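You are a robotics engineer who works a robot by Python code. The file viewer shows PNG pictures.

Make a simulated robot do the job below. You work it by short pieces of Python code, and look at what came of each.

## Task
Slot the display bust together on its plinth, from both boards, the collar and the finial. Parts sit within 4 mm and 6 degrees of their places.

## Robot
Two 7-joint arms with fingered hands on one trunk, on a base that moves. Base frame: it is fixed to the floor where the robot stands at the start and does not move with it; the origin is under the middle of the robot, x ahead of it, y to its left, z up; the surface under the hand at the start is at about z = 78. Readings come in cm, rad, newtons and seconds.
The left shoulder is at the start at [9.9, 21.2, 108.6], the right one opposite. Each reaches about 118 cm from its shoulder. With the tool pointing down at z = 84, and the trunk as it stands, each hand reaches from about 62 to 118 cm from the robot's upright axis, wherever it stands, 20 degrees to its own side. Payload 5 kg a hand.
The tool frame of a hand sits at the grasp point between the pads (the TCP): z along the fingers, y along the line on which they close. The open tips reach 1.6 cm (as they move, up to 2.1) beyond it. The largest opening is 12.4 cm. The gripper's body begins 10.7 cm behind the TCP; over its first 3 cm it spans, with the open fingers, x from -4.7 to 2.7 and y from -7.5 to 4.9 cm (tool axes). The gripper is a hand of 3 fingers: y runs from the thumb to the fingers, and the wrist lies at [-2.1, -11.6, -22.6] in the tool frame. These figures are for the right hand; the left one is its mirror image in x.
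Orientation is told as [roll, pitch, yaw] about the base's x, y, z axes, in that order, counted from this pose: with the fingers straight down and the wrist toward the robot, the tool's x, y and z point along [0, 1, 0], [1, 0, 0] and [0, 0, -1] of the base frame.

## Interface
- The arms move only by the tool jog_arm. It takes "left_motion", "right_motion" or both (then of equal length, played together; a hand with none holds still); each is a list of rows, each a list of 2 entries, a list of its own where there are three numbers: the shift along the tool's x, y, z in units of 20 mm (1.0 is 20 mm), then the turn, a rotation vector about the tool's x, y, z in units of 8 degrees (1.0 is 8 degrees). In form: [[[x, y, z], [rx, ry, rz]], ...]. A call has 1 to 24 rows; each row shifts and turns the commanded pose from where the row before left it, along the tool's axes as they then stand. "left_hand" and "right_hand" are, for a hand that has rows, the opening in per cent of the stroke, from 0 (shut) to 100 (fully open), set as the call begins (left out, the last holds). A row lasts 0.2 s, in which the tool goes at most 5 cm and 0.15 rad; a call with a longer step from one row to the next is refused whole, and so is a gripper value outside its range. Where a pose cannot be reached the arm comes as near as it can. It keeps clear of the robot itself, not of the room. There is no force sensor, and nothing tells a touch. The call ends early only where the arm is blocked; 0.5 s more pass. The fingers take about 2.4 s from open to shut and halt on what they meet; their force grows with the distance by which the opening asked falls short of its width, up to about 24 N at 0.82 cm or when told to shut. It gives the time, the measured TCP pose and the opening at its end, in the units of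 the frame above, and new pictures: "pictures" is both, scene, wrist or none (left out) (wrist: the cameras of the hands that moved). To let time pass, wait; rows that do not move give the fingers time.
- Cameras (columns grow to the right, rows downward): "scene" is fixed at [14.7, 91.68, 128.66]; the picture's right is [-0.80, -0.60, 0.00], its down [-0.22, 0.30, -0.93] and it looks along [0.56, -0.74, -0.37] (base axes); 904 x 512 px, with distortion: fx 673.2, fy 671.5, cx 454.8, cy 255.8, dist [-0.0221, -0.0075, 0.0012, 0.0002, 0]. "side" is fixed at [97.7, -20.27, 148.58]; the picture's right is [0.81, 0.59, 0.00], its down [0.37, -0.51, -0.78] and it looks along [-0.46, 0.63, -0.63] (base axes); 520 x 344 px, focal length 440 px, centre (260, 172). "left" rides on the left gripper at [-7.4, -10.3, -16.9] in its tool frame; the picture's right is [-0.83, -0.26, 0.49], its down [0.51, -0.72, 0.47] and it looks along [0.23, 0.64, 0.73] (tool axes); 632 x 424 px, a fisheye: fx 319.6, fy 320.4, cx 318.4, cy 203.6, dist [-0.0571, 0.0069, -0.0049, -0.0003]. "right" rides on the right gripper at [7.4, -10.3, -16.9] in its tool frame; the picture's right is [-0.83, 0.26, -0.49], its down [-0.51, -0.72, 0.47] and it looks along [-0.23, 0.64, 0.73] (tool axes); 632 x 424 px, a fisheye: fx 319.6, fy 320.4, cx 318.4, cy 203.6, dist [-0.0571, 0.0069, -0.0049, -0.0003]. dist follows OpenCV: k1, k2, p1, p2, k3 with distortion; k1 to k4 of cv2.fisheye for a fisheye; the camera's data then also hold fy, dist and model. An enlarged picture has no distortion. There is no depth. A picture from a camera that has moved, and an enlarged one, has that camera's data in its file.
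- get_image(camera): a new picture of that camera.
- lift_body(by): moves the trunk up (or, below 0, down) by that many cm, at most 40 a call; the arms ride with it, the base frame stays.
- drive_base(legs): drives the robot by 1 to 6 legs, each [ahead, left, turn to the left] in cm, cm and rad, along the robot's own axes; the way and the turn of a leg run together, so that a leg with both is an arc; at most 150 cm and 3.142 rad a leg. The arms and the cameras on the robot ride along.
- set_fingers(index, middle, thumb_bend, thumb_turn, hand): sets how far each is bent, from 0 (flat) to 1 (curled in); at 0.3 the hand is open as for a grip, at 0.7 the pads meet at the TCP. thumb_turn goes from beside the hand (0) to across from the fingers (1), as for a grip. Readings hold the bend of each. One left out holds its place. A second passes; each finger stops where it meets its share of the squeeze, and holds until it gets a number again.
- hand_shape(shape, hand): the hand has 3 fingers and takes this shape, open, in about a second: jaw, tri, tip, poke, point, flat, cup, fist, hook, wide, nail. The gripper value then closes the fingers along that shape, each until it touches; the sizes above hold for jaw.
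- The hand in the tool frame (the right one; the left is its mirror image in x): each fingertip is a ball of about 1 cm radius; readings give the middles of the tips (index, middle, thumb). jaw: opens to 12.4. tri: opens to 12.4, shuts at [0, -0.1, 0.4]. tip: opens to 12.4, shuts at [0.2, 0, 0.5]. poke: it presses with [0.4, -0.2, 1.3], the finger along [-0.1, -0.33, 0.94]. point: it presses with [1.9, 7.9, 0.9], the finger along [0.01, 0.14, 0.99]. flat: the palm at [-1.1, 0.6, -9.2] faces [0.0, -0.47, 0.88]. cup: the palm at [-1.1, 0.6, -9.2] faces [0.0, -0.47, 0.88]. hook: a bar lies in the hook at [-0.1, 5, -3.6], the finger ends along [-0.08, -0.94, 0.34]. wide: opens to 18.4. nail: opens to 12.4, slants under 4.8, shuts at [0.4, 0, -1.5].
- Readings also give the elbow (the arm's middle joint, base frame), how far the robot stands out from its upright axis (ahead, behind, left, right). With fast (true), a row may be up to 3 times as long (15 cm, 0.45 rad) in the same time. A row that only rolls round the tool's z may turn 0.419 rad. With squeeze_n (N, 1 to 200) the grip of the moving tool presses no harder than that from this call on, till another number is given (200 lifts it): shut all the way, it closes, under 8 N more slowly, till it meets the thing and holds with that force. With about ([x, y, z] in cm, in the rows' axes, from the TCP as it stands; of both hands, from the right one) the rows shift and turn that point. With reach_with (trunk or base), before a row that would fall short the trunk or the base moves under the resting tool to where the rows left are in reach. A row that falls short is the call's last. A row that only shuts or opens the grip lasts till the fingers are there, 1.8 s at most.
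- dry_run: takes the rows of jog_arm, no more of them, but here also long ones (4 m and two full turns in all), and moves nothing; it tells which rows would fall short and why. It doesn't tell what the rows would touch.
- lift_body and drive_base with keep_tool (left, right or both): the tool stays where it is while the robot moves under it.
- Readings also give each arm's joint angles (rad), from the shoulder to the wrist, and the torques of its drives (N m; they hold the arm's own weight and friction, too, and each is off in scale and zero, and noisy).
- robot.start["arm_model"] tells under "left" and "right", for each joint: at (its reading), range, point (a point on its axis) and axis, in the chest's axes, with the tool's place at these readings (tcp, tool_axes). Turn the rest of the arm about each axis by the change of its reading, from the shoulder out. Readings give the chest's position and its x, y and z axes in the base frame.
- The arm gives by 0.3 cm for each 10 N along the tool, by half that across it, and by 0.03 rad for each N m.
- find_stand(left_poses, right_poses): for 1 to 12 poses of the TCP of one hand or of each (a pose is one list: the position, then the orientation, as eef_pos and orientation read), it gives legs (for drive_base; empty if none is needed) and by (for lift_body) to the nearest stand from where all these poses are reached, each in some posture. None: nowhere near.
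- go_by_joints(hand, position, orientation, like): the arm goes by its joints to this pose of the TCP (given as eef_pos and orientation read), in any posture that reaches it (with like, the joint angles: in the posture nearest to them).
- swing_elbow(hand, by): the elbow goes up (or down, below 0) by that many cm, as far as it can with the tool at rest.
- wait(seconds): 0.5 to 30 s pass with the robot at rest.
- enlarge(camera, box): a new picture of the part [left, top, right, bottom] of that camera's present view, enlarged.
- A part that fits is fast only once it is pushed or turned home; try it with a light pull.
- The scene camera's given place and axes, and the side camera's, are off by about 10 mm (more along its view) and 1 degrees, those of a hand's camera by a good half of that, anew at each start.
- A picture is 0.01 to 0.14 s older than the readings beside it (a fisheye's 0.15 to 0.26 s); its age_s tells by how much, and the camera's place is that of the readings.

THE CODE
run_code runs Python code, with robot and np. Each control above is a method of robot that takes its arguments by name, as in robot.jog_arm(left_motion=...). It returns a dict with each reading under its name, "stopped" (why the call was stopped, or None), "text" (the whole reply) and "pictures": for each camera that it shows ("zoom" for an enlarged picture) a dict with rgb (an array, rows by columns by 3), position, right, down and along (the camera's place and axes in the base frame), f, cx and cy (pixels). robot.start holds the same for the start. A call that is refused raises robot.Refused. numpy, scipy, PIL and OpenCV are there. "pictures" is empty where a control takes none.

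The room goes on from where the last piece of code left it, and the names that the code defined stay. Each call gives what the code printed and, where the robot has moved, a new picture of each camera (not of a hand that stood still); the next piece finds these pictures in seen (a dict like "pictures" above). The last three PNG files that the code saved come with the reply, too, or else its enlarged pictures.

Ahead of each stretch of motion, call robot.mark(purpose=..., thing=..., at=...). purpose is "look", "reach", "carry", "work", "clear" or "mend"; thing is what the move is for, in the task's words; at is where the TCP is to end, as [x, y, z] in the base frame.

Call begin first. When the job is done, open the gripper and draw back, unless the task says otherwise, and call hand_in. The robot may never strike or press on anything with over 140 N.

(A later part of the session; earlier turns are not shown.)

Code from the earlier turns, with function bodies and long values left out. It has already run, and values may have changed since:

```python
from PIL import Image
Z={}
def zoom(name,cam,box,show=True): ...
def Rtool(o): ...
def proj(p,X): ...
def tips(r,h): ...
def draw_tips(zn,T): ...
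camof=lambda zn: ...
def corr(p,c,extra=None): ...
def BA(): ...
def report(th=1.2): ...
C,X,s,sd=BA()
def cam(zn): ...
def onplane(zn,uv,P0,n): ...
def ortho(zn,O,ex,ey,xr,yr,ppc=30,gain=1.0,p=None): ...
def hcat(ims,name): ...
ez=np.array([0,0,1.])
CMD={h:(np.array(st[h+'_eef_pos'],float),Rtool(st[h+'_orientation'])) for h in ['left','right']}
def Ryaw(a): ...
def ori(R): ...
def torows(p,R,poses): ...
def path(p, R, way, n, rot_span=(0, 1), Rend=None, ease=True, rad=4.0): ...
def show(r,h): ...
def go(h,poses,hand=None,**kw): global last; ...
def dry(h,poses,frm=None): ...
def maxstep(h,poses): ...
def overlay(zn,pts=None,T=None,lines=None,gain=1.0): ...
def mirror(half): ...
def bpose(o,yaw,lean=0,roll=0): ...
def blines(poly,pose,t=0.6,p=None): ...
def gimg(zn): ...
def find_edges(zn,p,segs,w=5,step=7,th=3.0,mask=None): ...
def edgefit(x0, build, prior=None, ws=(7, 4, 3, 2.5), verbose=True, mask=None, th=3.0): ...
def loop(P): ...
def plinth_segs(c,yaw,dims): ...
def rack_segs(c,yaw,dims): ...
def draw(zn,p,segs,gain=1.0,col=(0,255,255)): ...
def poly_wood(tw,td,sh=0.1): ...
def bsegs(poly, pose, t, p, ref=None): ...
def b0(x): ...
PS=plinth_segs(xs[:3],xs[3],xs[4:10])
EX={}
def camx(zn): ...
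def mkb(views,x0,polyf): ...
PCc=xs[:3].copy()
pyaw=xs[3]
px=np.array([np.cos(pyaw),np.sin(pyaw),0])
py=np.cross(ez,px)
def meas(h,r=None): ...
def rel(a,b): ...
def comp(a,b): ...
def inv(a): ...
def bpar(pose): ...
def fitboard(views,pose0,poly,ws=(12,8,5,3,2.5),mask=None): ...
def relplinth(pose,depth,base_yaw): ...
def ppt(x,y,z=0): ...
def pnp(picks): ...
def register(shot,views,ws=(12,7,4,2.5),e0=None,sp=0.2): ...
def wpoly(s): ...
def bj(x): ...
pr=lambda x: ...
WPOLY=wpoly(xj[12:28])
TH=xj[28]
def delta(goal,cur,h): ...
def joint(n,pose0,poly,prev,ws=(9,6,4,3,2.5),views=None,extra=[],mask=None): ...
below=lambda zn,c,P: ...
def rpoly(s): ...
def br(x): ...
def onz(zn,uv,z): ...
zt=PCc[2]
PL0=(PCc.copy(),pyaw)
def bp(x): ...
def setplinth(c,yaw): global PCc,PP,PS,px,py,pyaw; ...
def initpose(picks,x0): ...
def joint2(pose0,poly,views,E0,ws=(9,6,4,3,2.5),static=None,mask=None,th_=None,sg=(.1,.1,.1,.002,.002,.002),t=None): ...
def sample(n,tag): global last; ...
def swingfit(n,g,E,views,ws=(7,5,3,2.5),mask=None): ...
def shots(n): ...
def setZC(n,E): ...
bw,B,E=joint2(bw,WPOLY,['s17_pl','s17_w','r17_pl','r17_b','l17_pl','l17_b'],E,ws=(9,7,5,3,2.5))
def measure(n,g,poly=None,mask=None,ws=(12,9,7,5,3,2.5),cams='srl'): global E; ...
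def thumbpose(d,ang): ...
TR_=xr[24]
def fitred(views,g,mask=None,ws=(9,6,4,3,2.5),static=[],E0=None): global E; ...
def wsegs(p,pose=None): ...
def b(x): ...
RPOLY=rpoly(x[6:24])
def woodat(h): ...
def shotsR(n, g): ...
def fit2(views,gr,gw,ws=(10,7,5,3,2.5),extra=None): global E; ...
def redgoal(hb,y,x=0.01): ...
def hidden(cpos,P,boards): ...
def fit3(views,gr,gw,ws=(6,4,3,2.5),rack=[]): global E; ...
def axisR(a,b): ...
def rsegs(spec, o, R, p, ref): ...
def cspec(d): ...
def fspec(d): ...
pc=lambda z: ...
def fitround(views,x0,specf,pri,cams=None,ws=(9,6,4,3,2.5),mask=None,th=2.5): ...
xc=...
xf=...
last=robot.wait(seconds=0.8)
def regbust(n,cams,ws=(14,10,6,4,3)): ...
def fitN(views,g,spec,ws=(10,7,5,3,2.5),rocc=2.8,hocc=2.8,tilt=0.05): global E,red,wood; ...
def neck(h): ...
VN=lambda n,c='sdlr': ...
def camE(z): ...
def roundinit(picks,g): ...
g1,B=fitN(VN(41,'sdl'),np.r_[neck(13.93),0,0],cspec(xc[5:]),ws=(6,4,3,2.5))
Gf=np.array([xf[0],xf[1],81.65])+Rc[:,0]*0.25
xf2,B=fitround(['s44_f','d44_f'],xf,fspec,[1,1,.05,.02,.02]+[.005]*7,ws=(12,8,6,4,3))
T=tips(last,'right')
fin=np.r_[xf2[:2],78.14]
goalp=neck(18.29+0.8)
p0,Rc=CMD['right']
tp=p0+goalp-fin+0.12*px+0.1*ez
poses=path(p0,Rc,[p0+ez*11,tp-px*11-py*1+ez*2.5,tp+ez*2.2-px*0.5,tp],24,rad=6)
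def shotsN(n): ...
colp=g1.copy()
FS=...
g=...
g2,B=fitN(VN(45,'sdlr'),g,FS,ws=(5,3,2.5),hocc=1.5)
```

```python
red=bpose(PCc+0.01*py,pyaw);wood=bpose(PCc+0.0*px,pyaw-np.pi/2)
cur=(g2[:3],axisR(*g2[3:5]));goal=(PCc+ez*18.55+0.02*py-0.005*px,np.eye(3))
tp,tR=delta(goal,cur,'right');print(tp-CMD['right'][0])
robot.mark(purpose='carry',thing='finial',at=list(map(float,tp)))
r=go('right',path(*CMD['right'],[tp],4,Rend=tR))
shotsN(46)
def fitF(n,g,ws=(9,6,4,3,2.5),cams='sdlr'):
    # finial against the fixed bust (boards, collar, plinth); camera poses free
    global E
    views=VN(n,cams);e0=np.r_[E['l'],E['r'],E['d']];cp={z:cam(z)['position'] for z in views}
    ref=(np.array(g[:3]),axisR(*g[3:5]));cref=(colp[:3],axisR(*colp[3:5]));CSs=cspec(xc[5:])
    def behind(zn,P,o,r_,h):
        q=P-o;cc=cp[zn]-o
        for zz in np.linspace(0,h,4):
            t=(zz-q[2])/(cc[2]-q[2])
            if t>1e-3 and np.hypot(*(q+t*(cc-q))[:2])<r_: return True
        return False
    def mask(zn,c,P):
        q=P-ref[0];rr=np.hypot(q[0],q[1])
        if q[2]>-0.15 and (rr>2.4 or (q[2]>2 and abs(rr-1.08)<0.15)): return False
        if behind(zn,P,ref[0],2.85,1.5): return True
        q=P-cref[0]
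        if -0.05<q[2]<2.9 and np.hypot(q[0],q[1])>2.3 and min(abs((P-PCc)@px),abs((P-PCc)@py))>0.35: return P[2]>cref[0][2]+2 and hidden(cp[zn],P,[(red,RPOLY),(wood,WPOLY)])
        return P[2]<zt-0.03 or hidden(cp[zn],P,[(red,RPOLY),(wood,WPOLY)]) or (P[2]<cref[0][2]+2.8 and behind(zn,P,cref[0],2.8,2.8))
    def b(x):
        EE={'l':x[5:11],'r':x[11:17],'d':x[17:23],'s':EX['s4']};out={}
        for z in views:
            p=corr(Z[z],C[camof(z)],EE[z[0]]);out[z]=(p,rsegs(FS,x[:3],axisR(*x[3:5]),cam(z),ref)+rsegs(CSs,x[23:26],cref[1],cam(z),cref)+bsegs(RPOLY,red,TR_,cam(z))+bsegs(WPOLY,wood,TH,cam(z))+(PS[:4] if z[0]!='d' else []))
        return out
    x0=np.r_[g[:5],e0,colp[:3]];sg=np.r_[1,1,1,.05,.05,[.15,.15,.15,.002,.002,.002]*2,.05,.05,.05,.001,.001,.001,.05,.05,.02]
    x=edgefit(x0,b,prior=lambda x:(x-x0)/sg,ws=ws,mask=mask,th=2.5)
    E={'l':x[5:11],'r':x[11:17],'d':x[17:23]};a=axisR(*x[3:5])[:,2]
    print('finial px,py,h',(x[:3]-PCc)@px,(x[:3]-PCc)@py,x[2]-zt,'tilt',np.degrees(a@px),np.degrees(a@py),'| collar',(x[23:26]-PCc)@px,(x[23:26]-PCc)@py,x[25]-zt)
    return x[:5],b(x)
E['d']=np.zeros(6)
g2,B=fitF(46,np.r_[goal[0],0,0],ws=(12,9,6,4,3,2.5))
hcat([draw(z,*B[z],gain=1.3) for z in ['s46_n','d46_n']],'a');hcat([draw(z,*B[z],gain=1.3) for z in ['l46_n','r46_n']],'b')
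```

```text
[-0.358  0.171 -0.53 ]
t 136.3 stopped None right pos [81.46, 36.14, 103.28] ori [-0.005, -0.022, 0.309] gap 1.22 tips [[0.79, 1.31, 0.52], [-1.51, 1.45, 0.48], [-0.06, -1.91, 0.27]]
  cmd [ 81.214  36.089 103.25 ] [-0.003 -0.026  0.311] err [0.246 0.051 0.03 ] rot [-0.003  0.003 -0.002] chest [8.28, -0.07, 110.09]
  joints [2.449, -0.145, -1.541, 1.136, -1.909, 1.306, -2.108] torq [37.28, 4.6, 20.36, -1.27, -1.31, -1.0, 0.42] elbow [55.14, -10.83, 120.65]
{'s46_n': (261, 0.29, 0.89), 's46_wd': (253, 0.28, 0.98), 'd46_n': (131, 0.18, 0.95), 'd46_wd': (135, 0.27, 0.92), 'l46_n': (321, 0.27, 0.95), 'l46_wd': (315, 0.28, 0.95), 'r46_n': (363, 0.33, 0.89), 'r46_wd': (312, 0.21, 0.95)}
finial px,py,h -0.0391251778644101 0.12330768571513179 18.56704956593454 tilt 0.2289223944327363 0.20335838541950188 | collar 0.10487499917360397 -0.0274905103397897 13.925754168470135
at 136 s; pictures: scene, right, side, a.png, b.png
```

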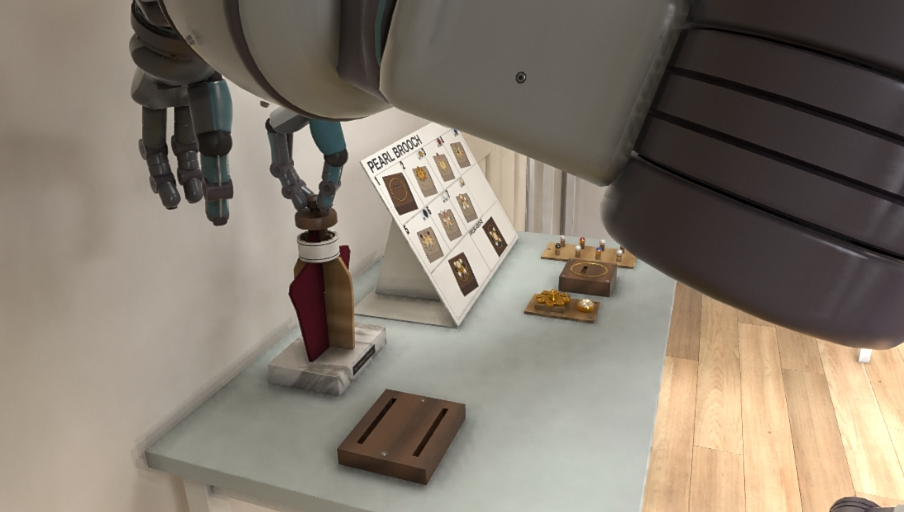

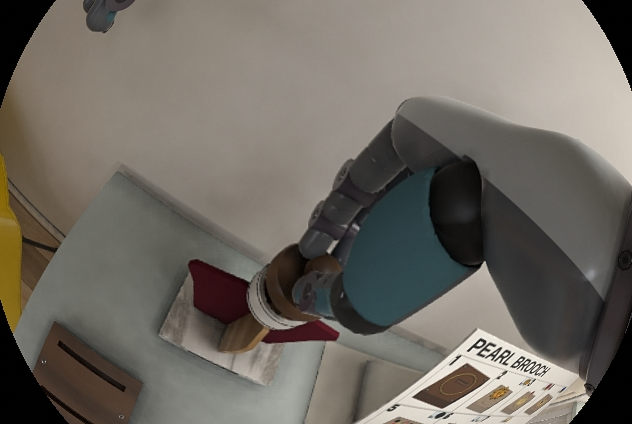

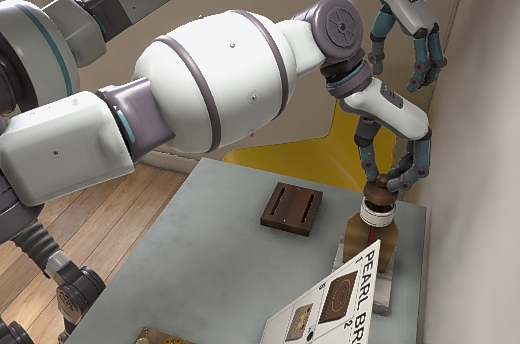

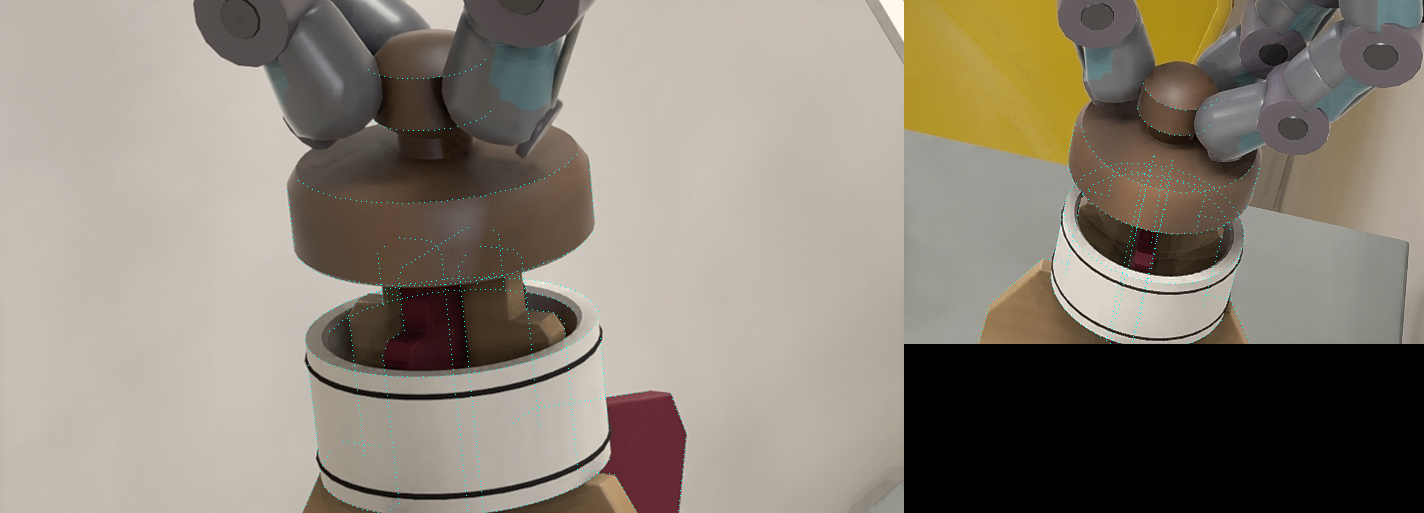

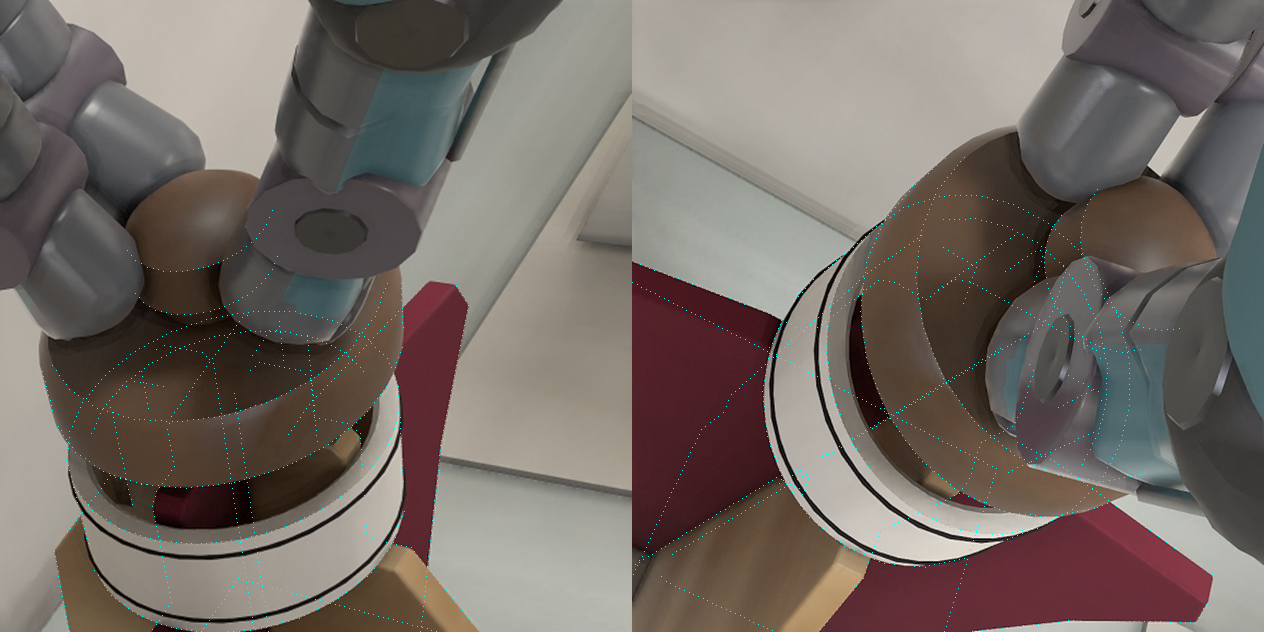

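```python
p0,Rc=CMD['right'];d=0.04*px-0.11*py
poses=[(p0+d-ez*z_,Rc) for z_ in [0.05,0.15,0.3,0.5,0.75]]
robot.mark(purpose='carry',thing='finial',at=list(map(float,p0+d-1.5*ez)))
r=go('right',poses)
shotsN(47)
g2,B=fitF(47,np.r_[PCc+ez*17.85,0,0],ws=(14,9,6,4,3,2.5))
hcat([draw(z,*B[z],gain=1.3) for z in ['s47_n','d47_n']],'a')
```

```text
t 137.5 stopped None right pos [81.36, 36.16, 102.5] ori [-0.003, -0.022, 0.309] gap 1.09 tips [[0.79, 1.31, 0.52], [-1.51, 1.45, 0.48], [-0.01, -1.91, 0.3]]
  cmd [ 81.285  35.996 102.5  ] [-0.003 -0.026  0.311] err [0.075 0.164 0.   ] rot [-0.001  0.004 -0.002] chest [8.29, -0.09, 110.08]
  joints [2.442, -0.143, -1.548, 1.143, -1.916, 1.3, -2.101] torq [38.81, 5.37, 21.14, -1.58, -1.15, -1.02, 0.49] elbow [55.51, -10.69, 120.07]
{'s47_n': (203, 0.37, 0.83), 's47_wd': (244, 0.28, 0.98), 'd47_n': (116, 0.26, 0.87), 'd47_wd': (140, 0.45, 0.74), 'l47_n': (194, 0.38, 0.81), 'l47_wd': (261, 0.33, 0.94), 'r47_n': (263, 0.45, 0.81), 'r47_wd': (270, 0.28, 0.93)}
finial px,py,h 0.04968377275597991 -0.09497697860090357 17.694411569979366 tilt 0.31199647084141513 1.3034692965282197 | collar 0.1755938655947153 -0.13017413899014194 13.881902720942406
at 138 s; pictures: scene, right, side, a.png
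```

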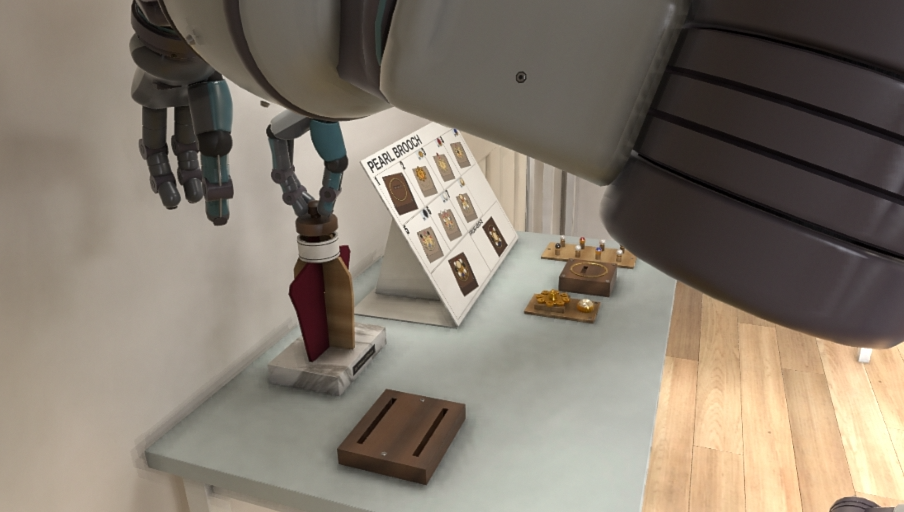

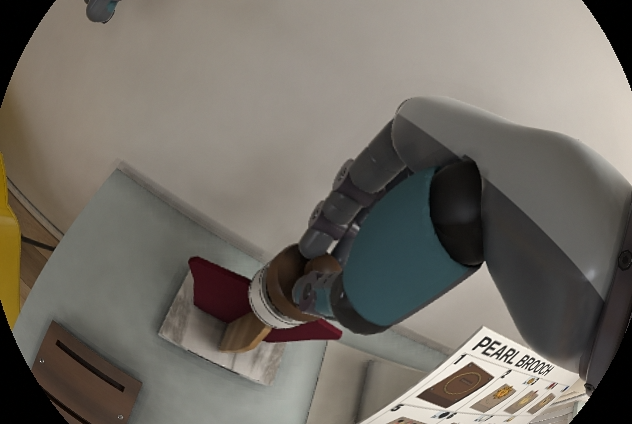

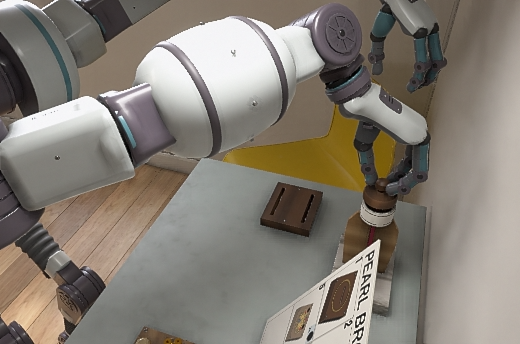

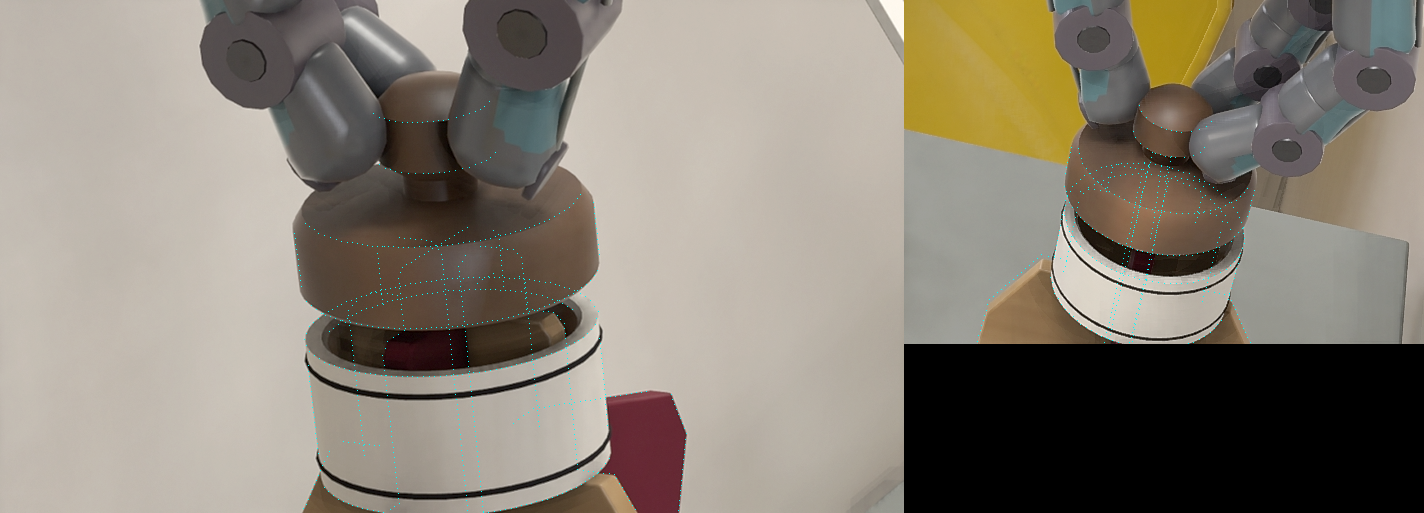

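```python
p0,Rc=CMD['right'];tp=p0-0.85*ez
robot.mark(purpose='carry',thing='finial',at=list(map(float,tp)))
r=go('right',path(p0,Rc,[tp],5))
shotsN(48)
g2,B=fitF(48,np.r_[PCc+ez*17.11,0,0],ws=(7,5,3,2.5),cams='sdl')
hcat([draw(z,*B[z],gain=1.3) for z in ['s48_n','d48_n']],'a')
```

```text
t 139.0 stopped None right pos [81.37, 36.11, 101.95] ori [-0.004, -0.022, 0.311] gap 1.09 tips [[0.79, 1.31, 0.52], [-1.51, 1.45, 0.48], [0.04, -1.75, 0.43]]
  cmd [ 81.285  35.996 101.65 ] [-0.003 -0.026  0.311] err [0.085 0.114 0.3  ] rot [-0.002  0.003 -0.   ] chest [8.25, -0.1, 110.09]
  joints [2.435, -0.14, -1.553, 1.152, -1.923, 1.295, -2.094] torq [36.25, 1.35, 18.99, -2.49, -0.6, -0.51, 0.21] elbow [55.54, -10.69, 119.99]
{'s48_n': (212, 0.37, 0.74), 's48_wd': (250, 0.24, 0.96), 'd48_n': (123, 0.25, 0.93), 'd48_wd': (137, 0.29, 0.91), 'l48_n': (282, 0.27, 0.94), 'l48_wd': (302, 0.29, 0.93)}
finial px,py,h -0.03282320012267815 -0.007794199676579091 17.125422478515006 tilt 0.3165181275796694 0.08579861169781655 | collar 0.06815851999071568 -0.03701525184240657 13.91602101601103
at 139 s; pictures: scene, right, side, a.png
```

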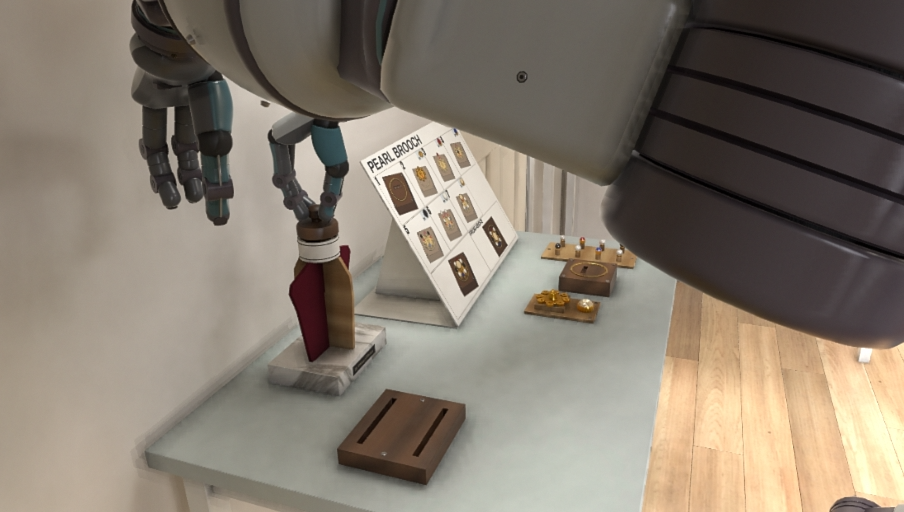

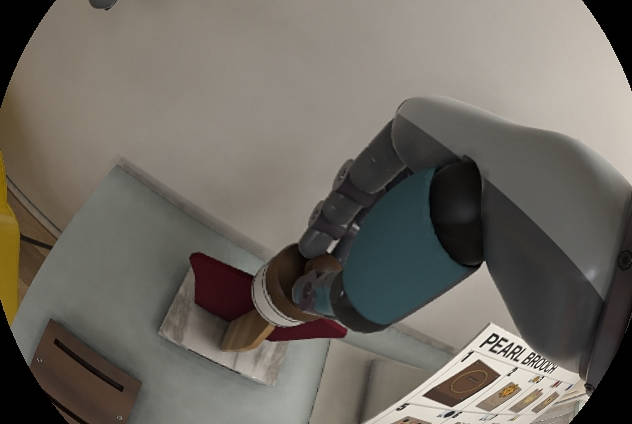

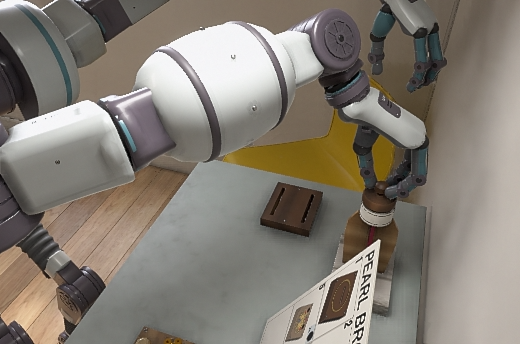

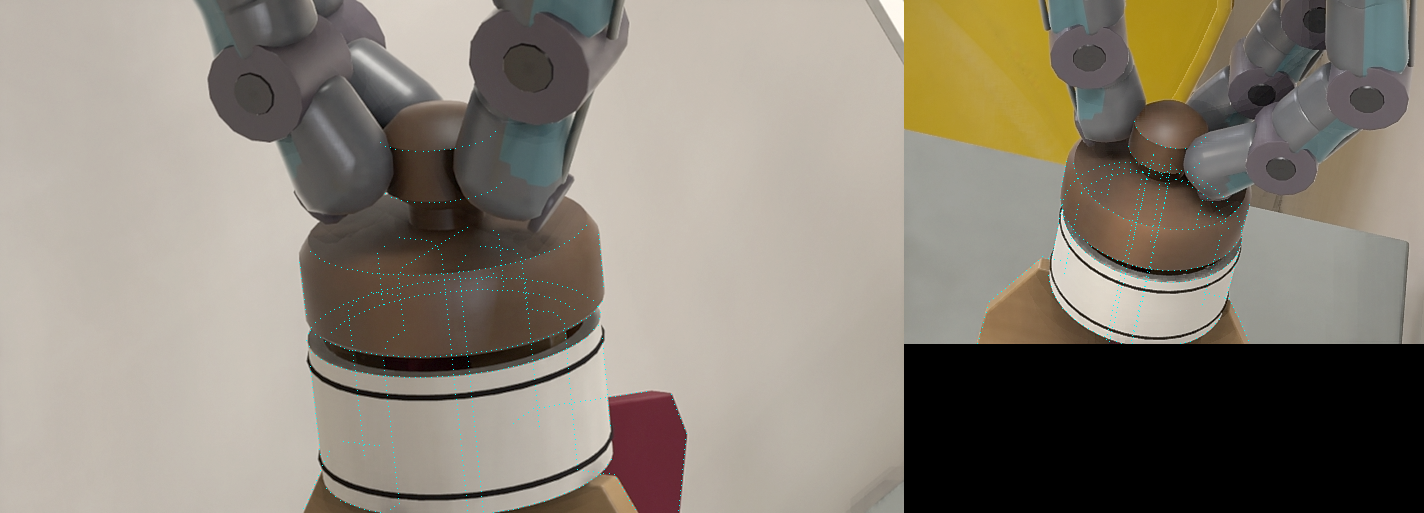

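```python
p0,Rc=CMD['right']
robot.mark(purpose='clear',thing='finial',at=list(map(float,p0+0.6*ez)))
r=go('right',[(p0+0.2*ez,Rc),(p0+0.3*ez,Rc),(p0+0.4*ez,Rc),(p0+0.6*ez,Rc)],hand=55)
shotsN(49)
g2,B=fitF(49,np.r_[PCc+ez*17.11,0,0],ws=(7,5,3,2.5),cams='sdl')
hcat([draw(z,*B[z],gain=1.3) for z in ['s49_n','d49_n']],'a')
```

```text
t 140.3 stopped None right pos [81.24, 36.05, 102.39] ori [-0.003, -0.02, 0.312] gap 4.04 tips [[0.91, 3.17, 0.47], [-1.58, 3.18, 0.53], [0.09, -3.44, 0.43]]
  cmd [ 81.285  35.996 102.25 ] [-0.003 -0.026  0.311] err [-0.045  0.054  0.14 ] rot [-0.001  0.006  0.001] chest [8.27, -0.09, 110.09]
  joints [2.44, -0.14, -1.55, 1.148, -1.918, 1.299, -2.098] torq [37.88, 2.53, 20.52, -1.82, -0.92, -0.91, 0.31] elbow [55.5, -11.25, 119.99]
{'s49_n': (223, 0.24, 0.87), 's49_wd': (246, 0.29, 0.97), 'd49_n': (115, 0.17, 0.98), 'd49_wd': (134, 0.27, 0.9), 'l49_n': (278, 0.32, 0.95), 'l49_wd': (286, 0.3, 0.97)}
finial px,py,h -0.055577264229349936 0.039013730653892714 17.138000751710507 tilt 0.22444841069084653 -0.09009702411935856 | collar 0.08762709444549054 -0.030970602999864198 13.924904980056539
at 141 s; pictures: scene, right, side, a.png
```

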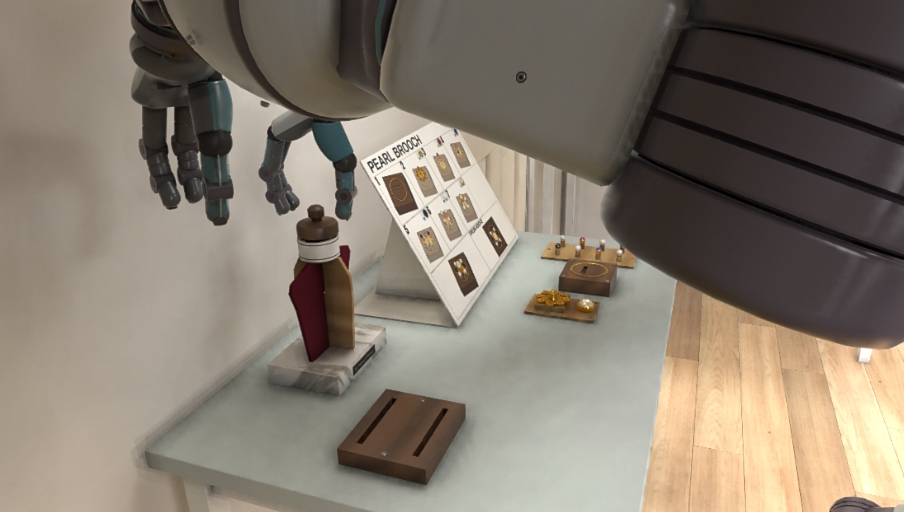

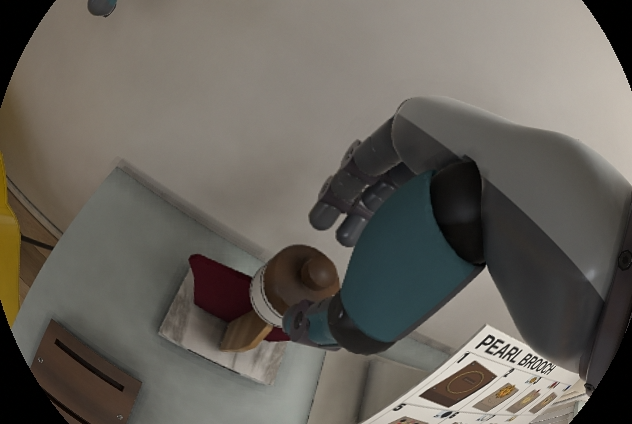

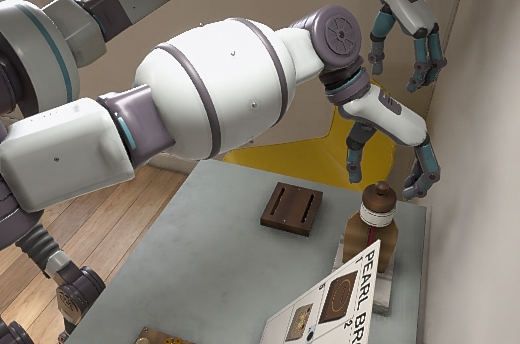

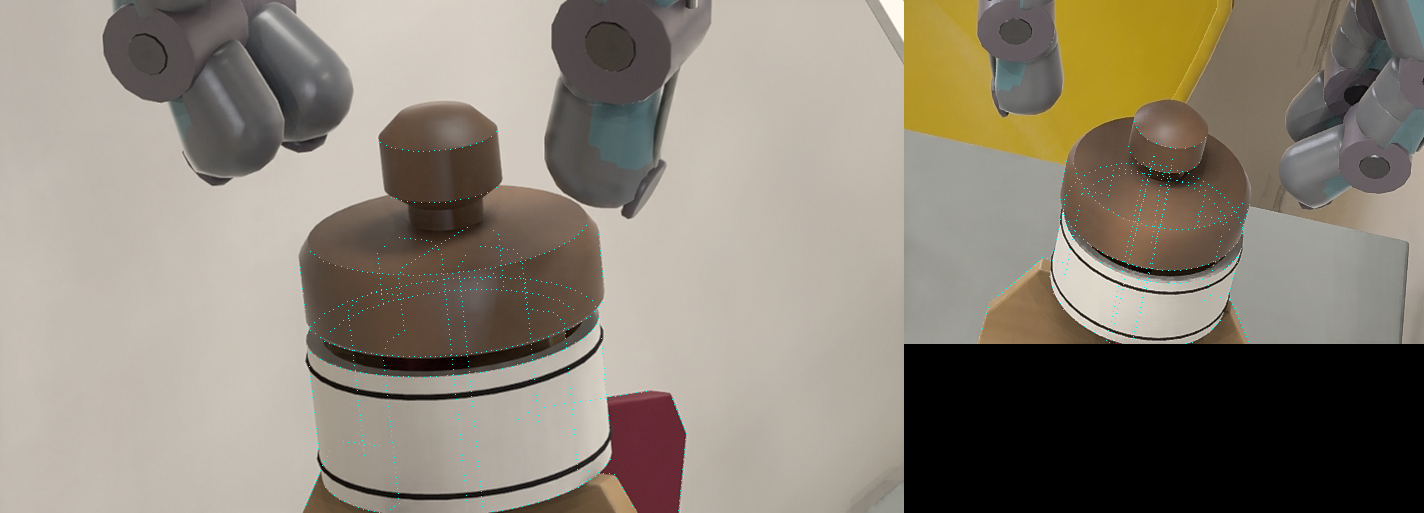

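```python
p0,Rc=CMD['right'];tp=p0+ez*9-px*15-py*6
poses=path(p0,Rc,[p0+ez*7.5,tp],13,rad=3.5);dry('right',poses)
robot.mark(purpose='clear',thing='finial',at=list(map(float,tp)))
r=go('right',poses,hand=100)
shotsN(50)
g2,B=fitF(50,np.r_[PCc+ez*17.11,0,0],ws=(7,5,3,2.5),cams='sdl')
zoom('s50_pl','scene',[262,315,392,400],False)
red,wood,B2=fit3(['s50_wd','s50_pl','l50_wd','d50_wd'],red,wood)
print('plinth moved from start',PCc-PL0[0],np.degrees(pyaw-PL0[1]))
zoom('s50_all','scene',[240,190,660,500],False)
hcat([overlay('s50_all'),overlay('l50_wd',gain=1.2)],'a')
a=robot.start['pictures']['scene']['rgb'];b_=robot.get_image(camera='scene')['pictures']['scene']['rgb']
hcat([Image.fromarray(a).crop((350,200,560,345)).resize((630,435)),Image.fromarray(b_).crop((350,200,560,345)).resize((630,435))],'b')
```

```text
every row is in reach
right fingertips at the last pose, as now bent (base frame): [[72.8, 28.0, 110.9], [73.5, 25.6, 110.9], [64.7, 24.4, 110.8]]
t 143.8 stopped None right pos [68.9, 25.73, 111.37] ori [-0.005, -0.026, 0.31] gap 12.31 tips [[0.94, 7.02, 0.47], [-1.6, 7.13, 0.6], [-0.06, -7.21, 0.22]]
  cmd [ 68.843  25.692 111.25 ] [-0.003 -0.026  0.311] err [0.057 0.038 0.12 ] rot [-0.001 -0.001 -0.001] chest [8.28, -0.09, 110.09]
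  joints [2.567, 0.122, -1.452, 1.641, -1.829, 1.484, -1.901] torq [34.58, 2.92, 23.15, -4.61, -1.19, -0.66, 0.3] elbow [54.5, -23.44, 126.53]
{'s50_n': (228, 0.22, 0.86), 's50_wd': (248, 0.26, 0.98), 'd50_n': (112, 0.15, 0.96), 'd50_wd': (137, 0.26, 0.89), 'l50_n': (311, 0.27, 0.95), 'l50_wd': (320, 0.33, 0.97)}
finial px,py,h -0.060981090099701596 0.0429296806177064 17.13836765748819 tilt 0.24462882765643992 -0.13477493923880435 | collar 0.08509393702242185 -0.02707306546979036 13.927061679819886
{'s50_wd': (211, 0.2, 0.98), 's50_pl': (241, 0.24, 0.98), 'l50_wd': (194, 0.15, 0.97), 'd50_wd': (94, 0.3, 0.86)}
plinth change -0.008041984694054365 -0.0070616339854898316 -0.1632776086924646
red bottom px,py,z [ 0.001  0.016 -1.708] lean deg toward px,py [0.039 0.17 ] yaw err deg 0.21012312015264054
wood bottom px,py,z [-0.011 -0.012 -1.76 ] lean deg toward px,py [0.038 0.075] yaw err deg -2.3940044158317842e-05
plinth moved from start [-0.5   1.05  0.  ] 0.8343784487347002
at 144 s; pictures: scene, right, side, a.png, b.png
```

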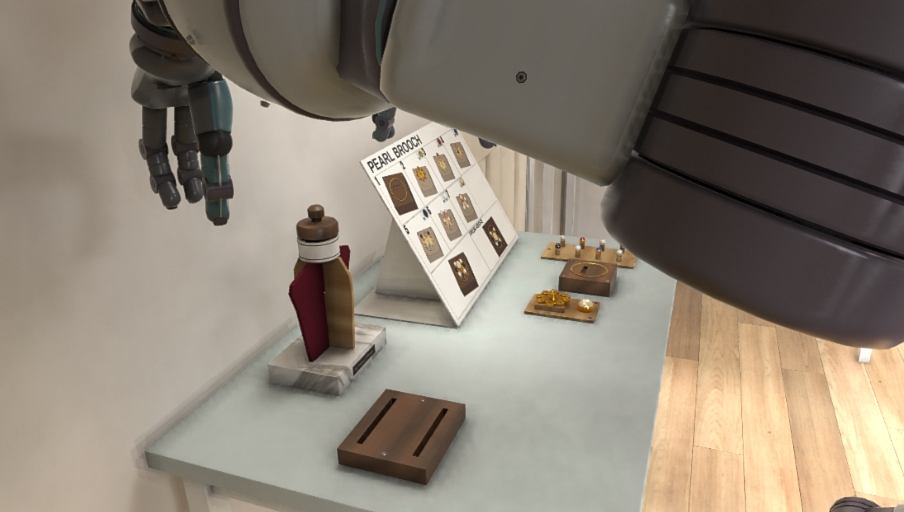

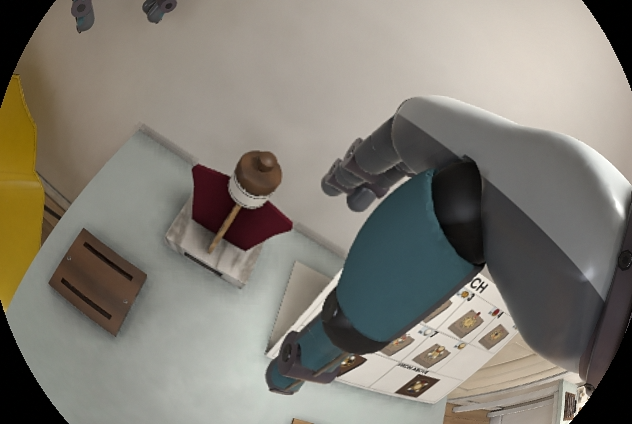

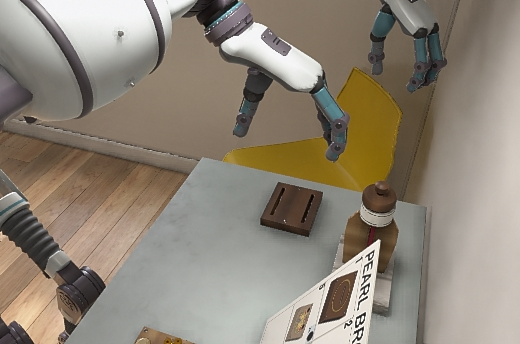

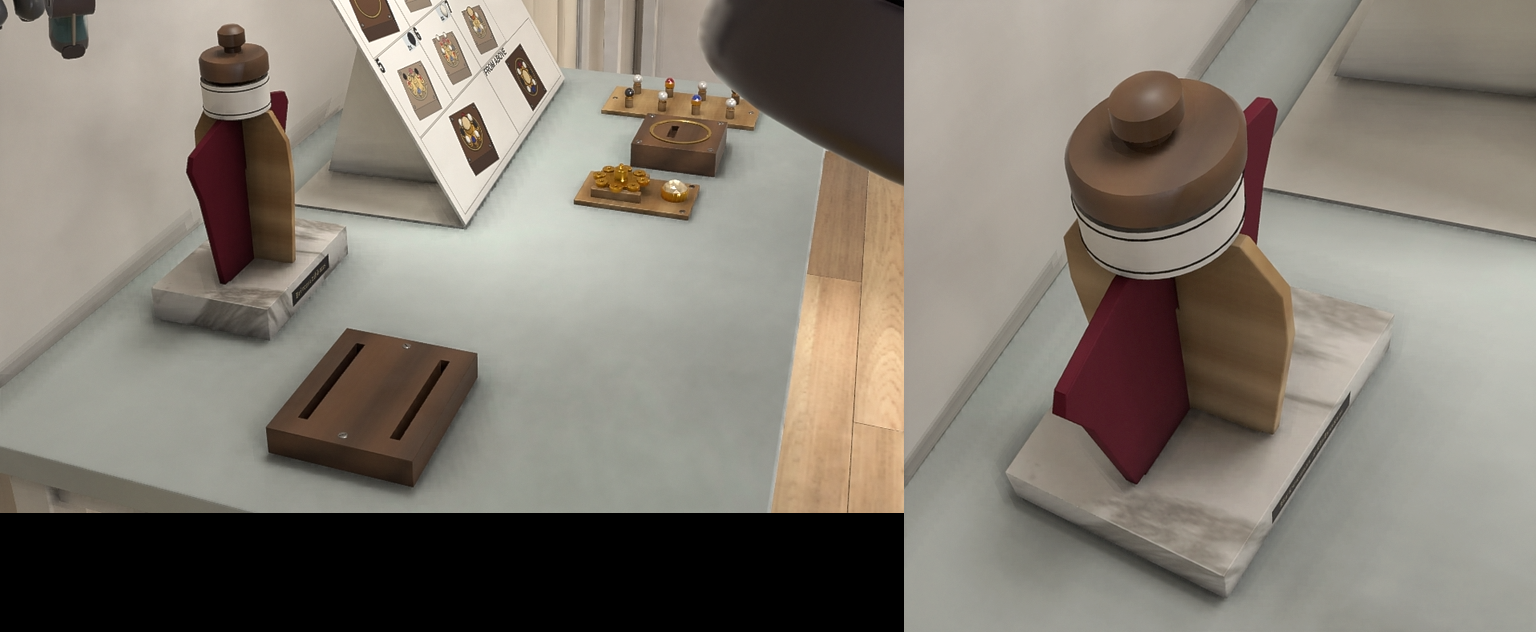

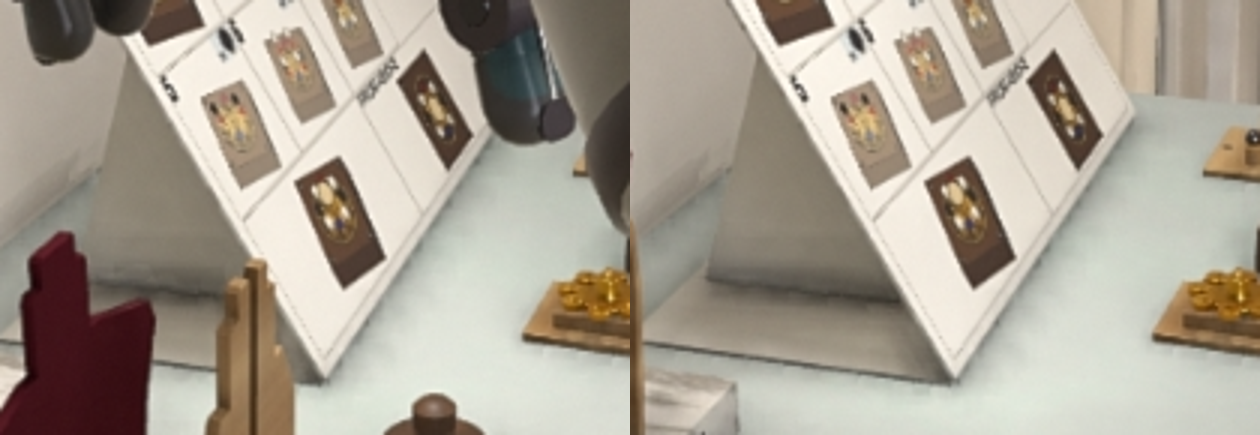

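Request:
hand_in()

```text
Handed in.
```

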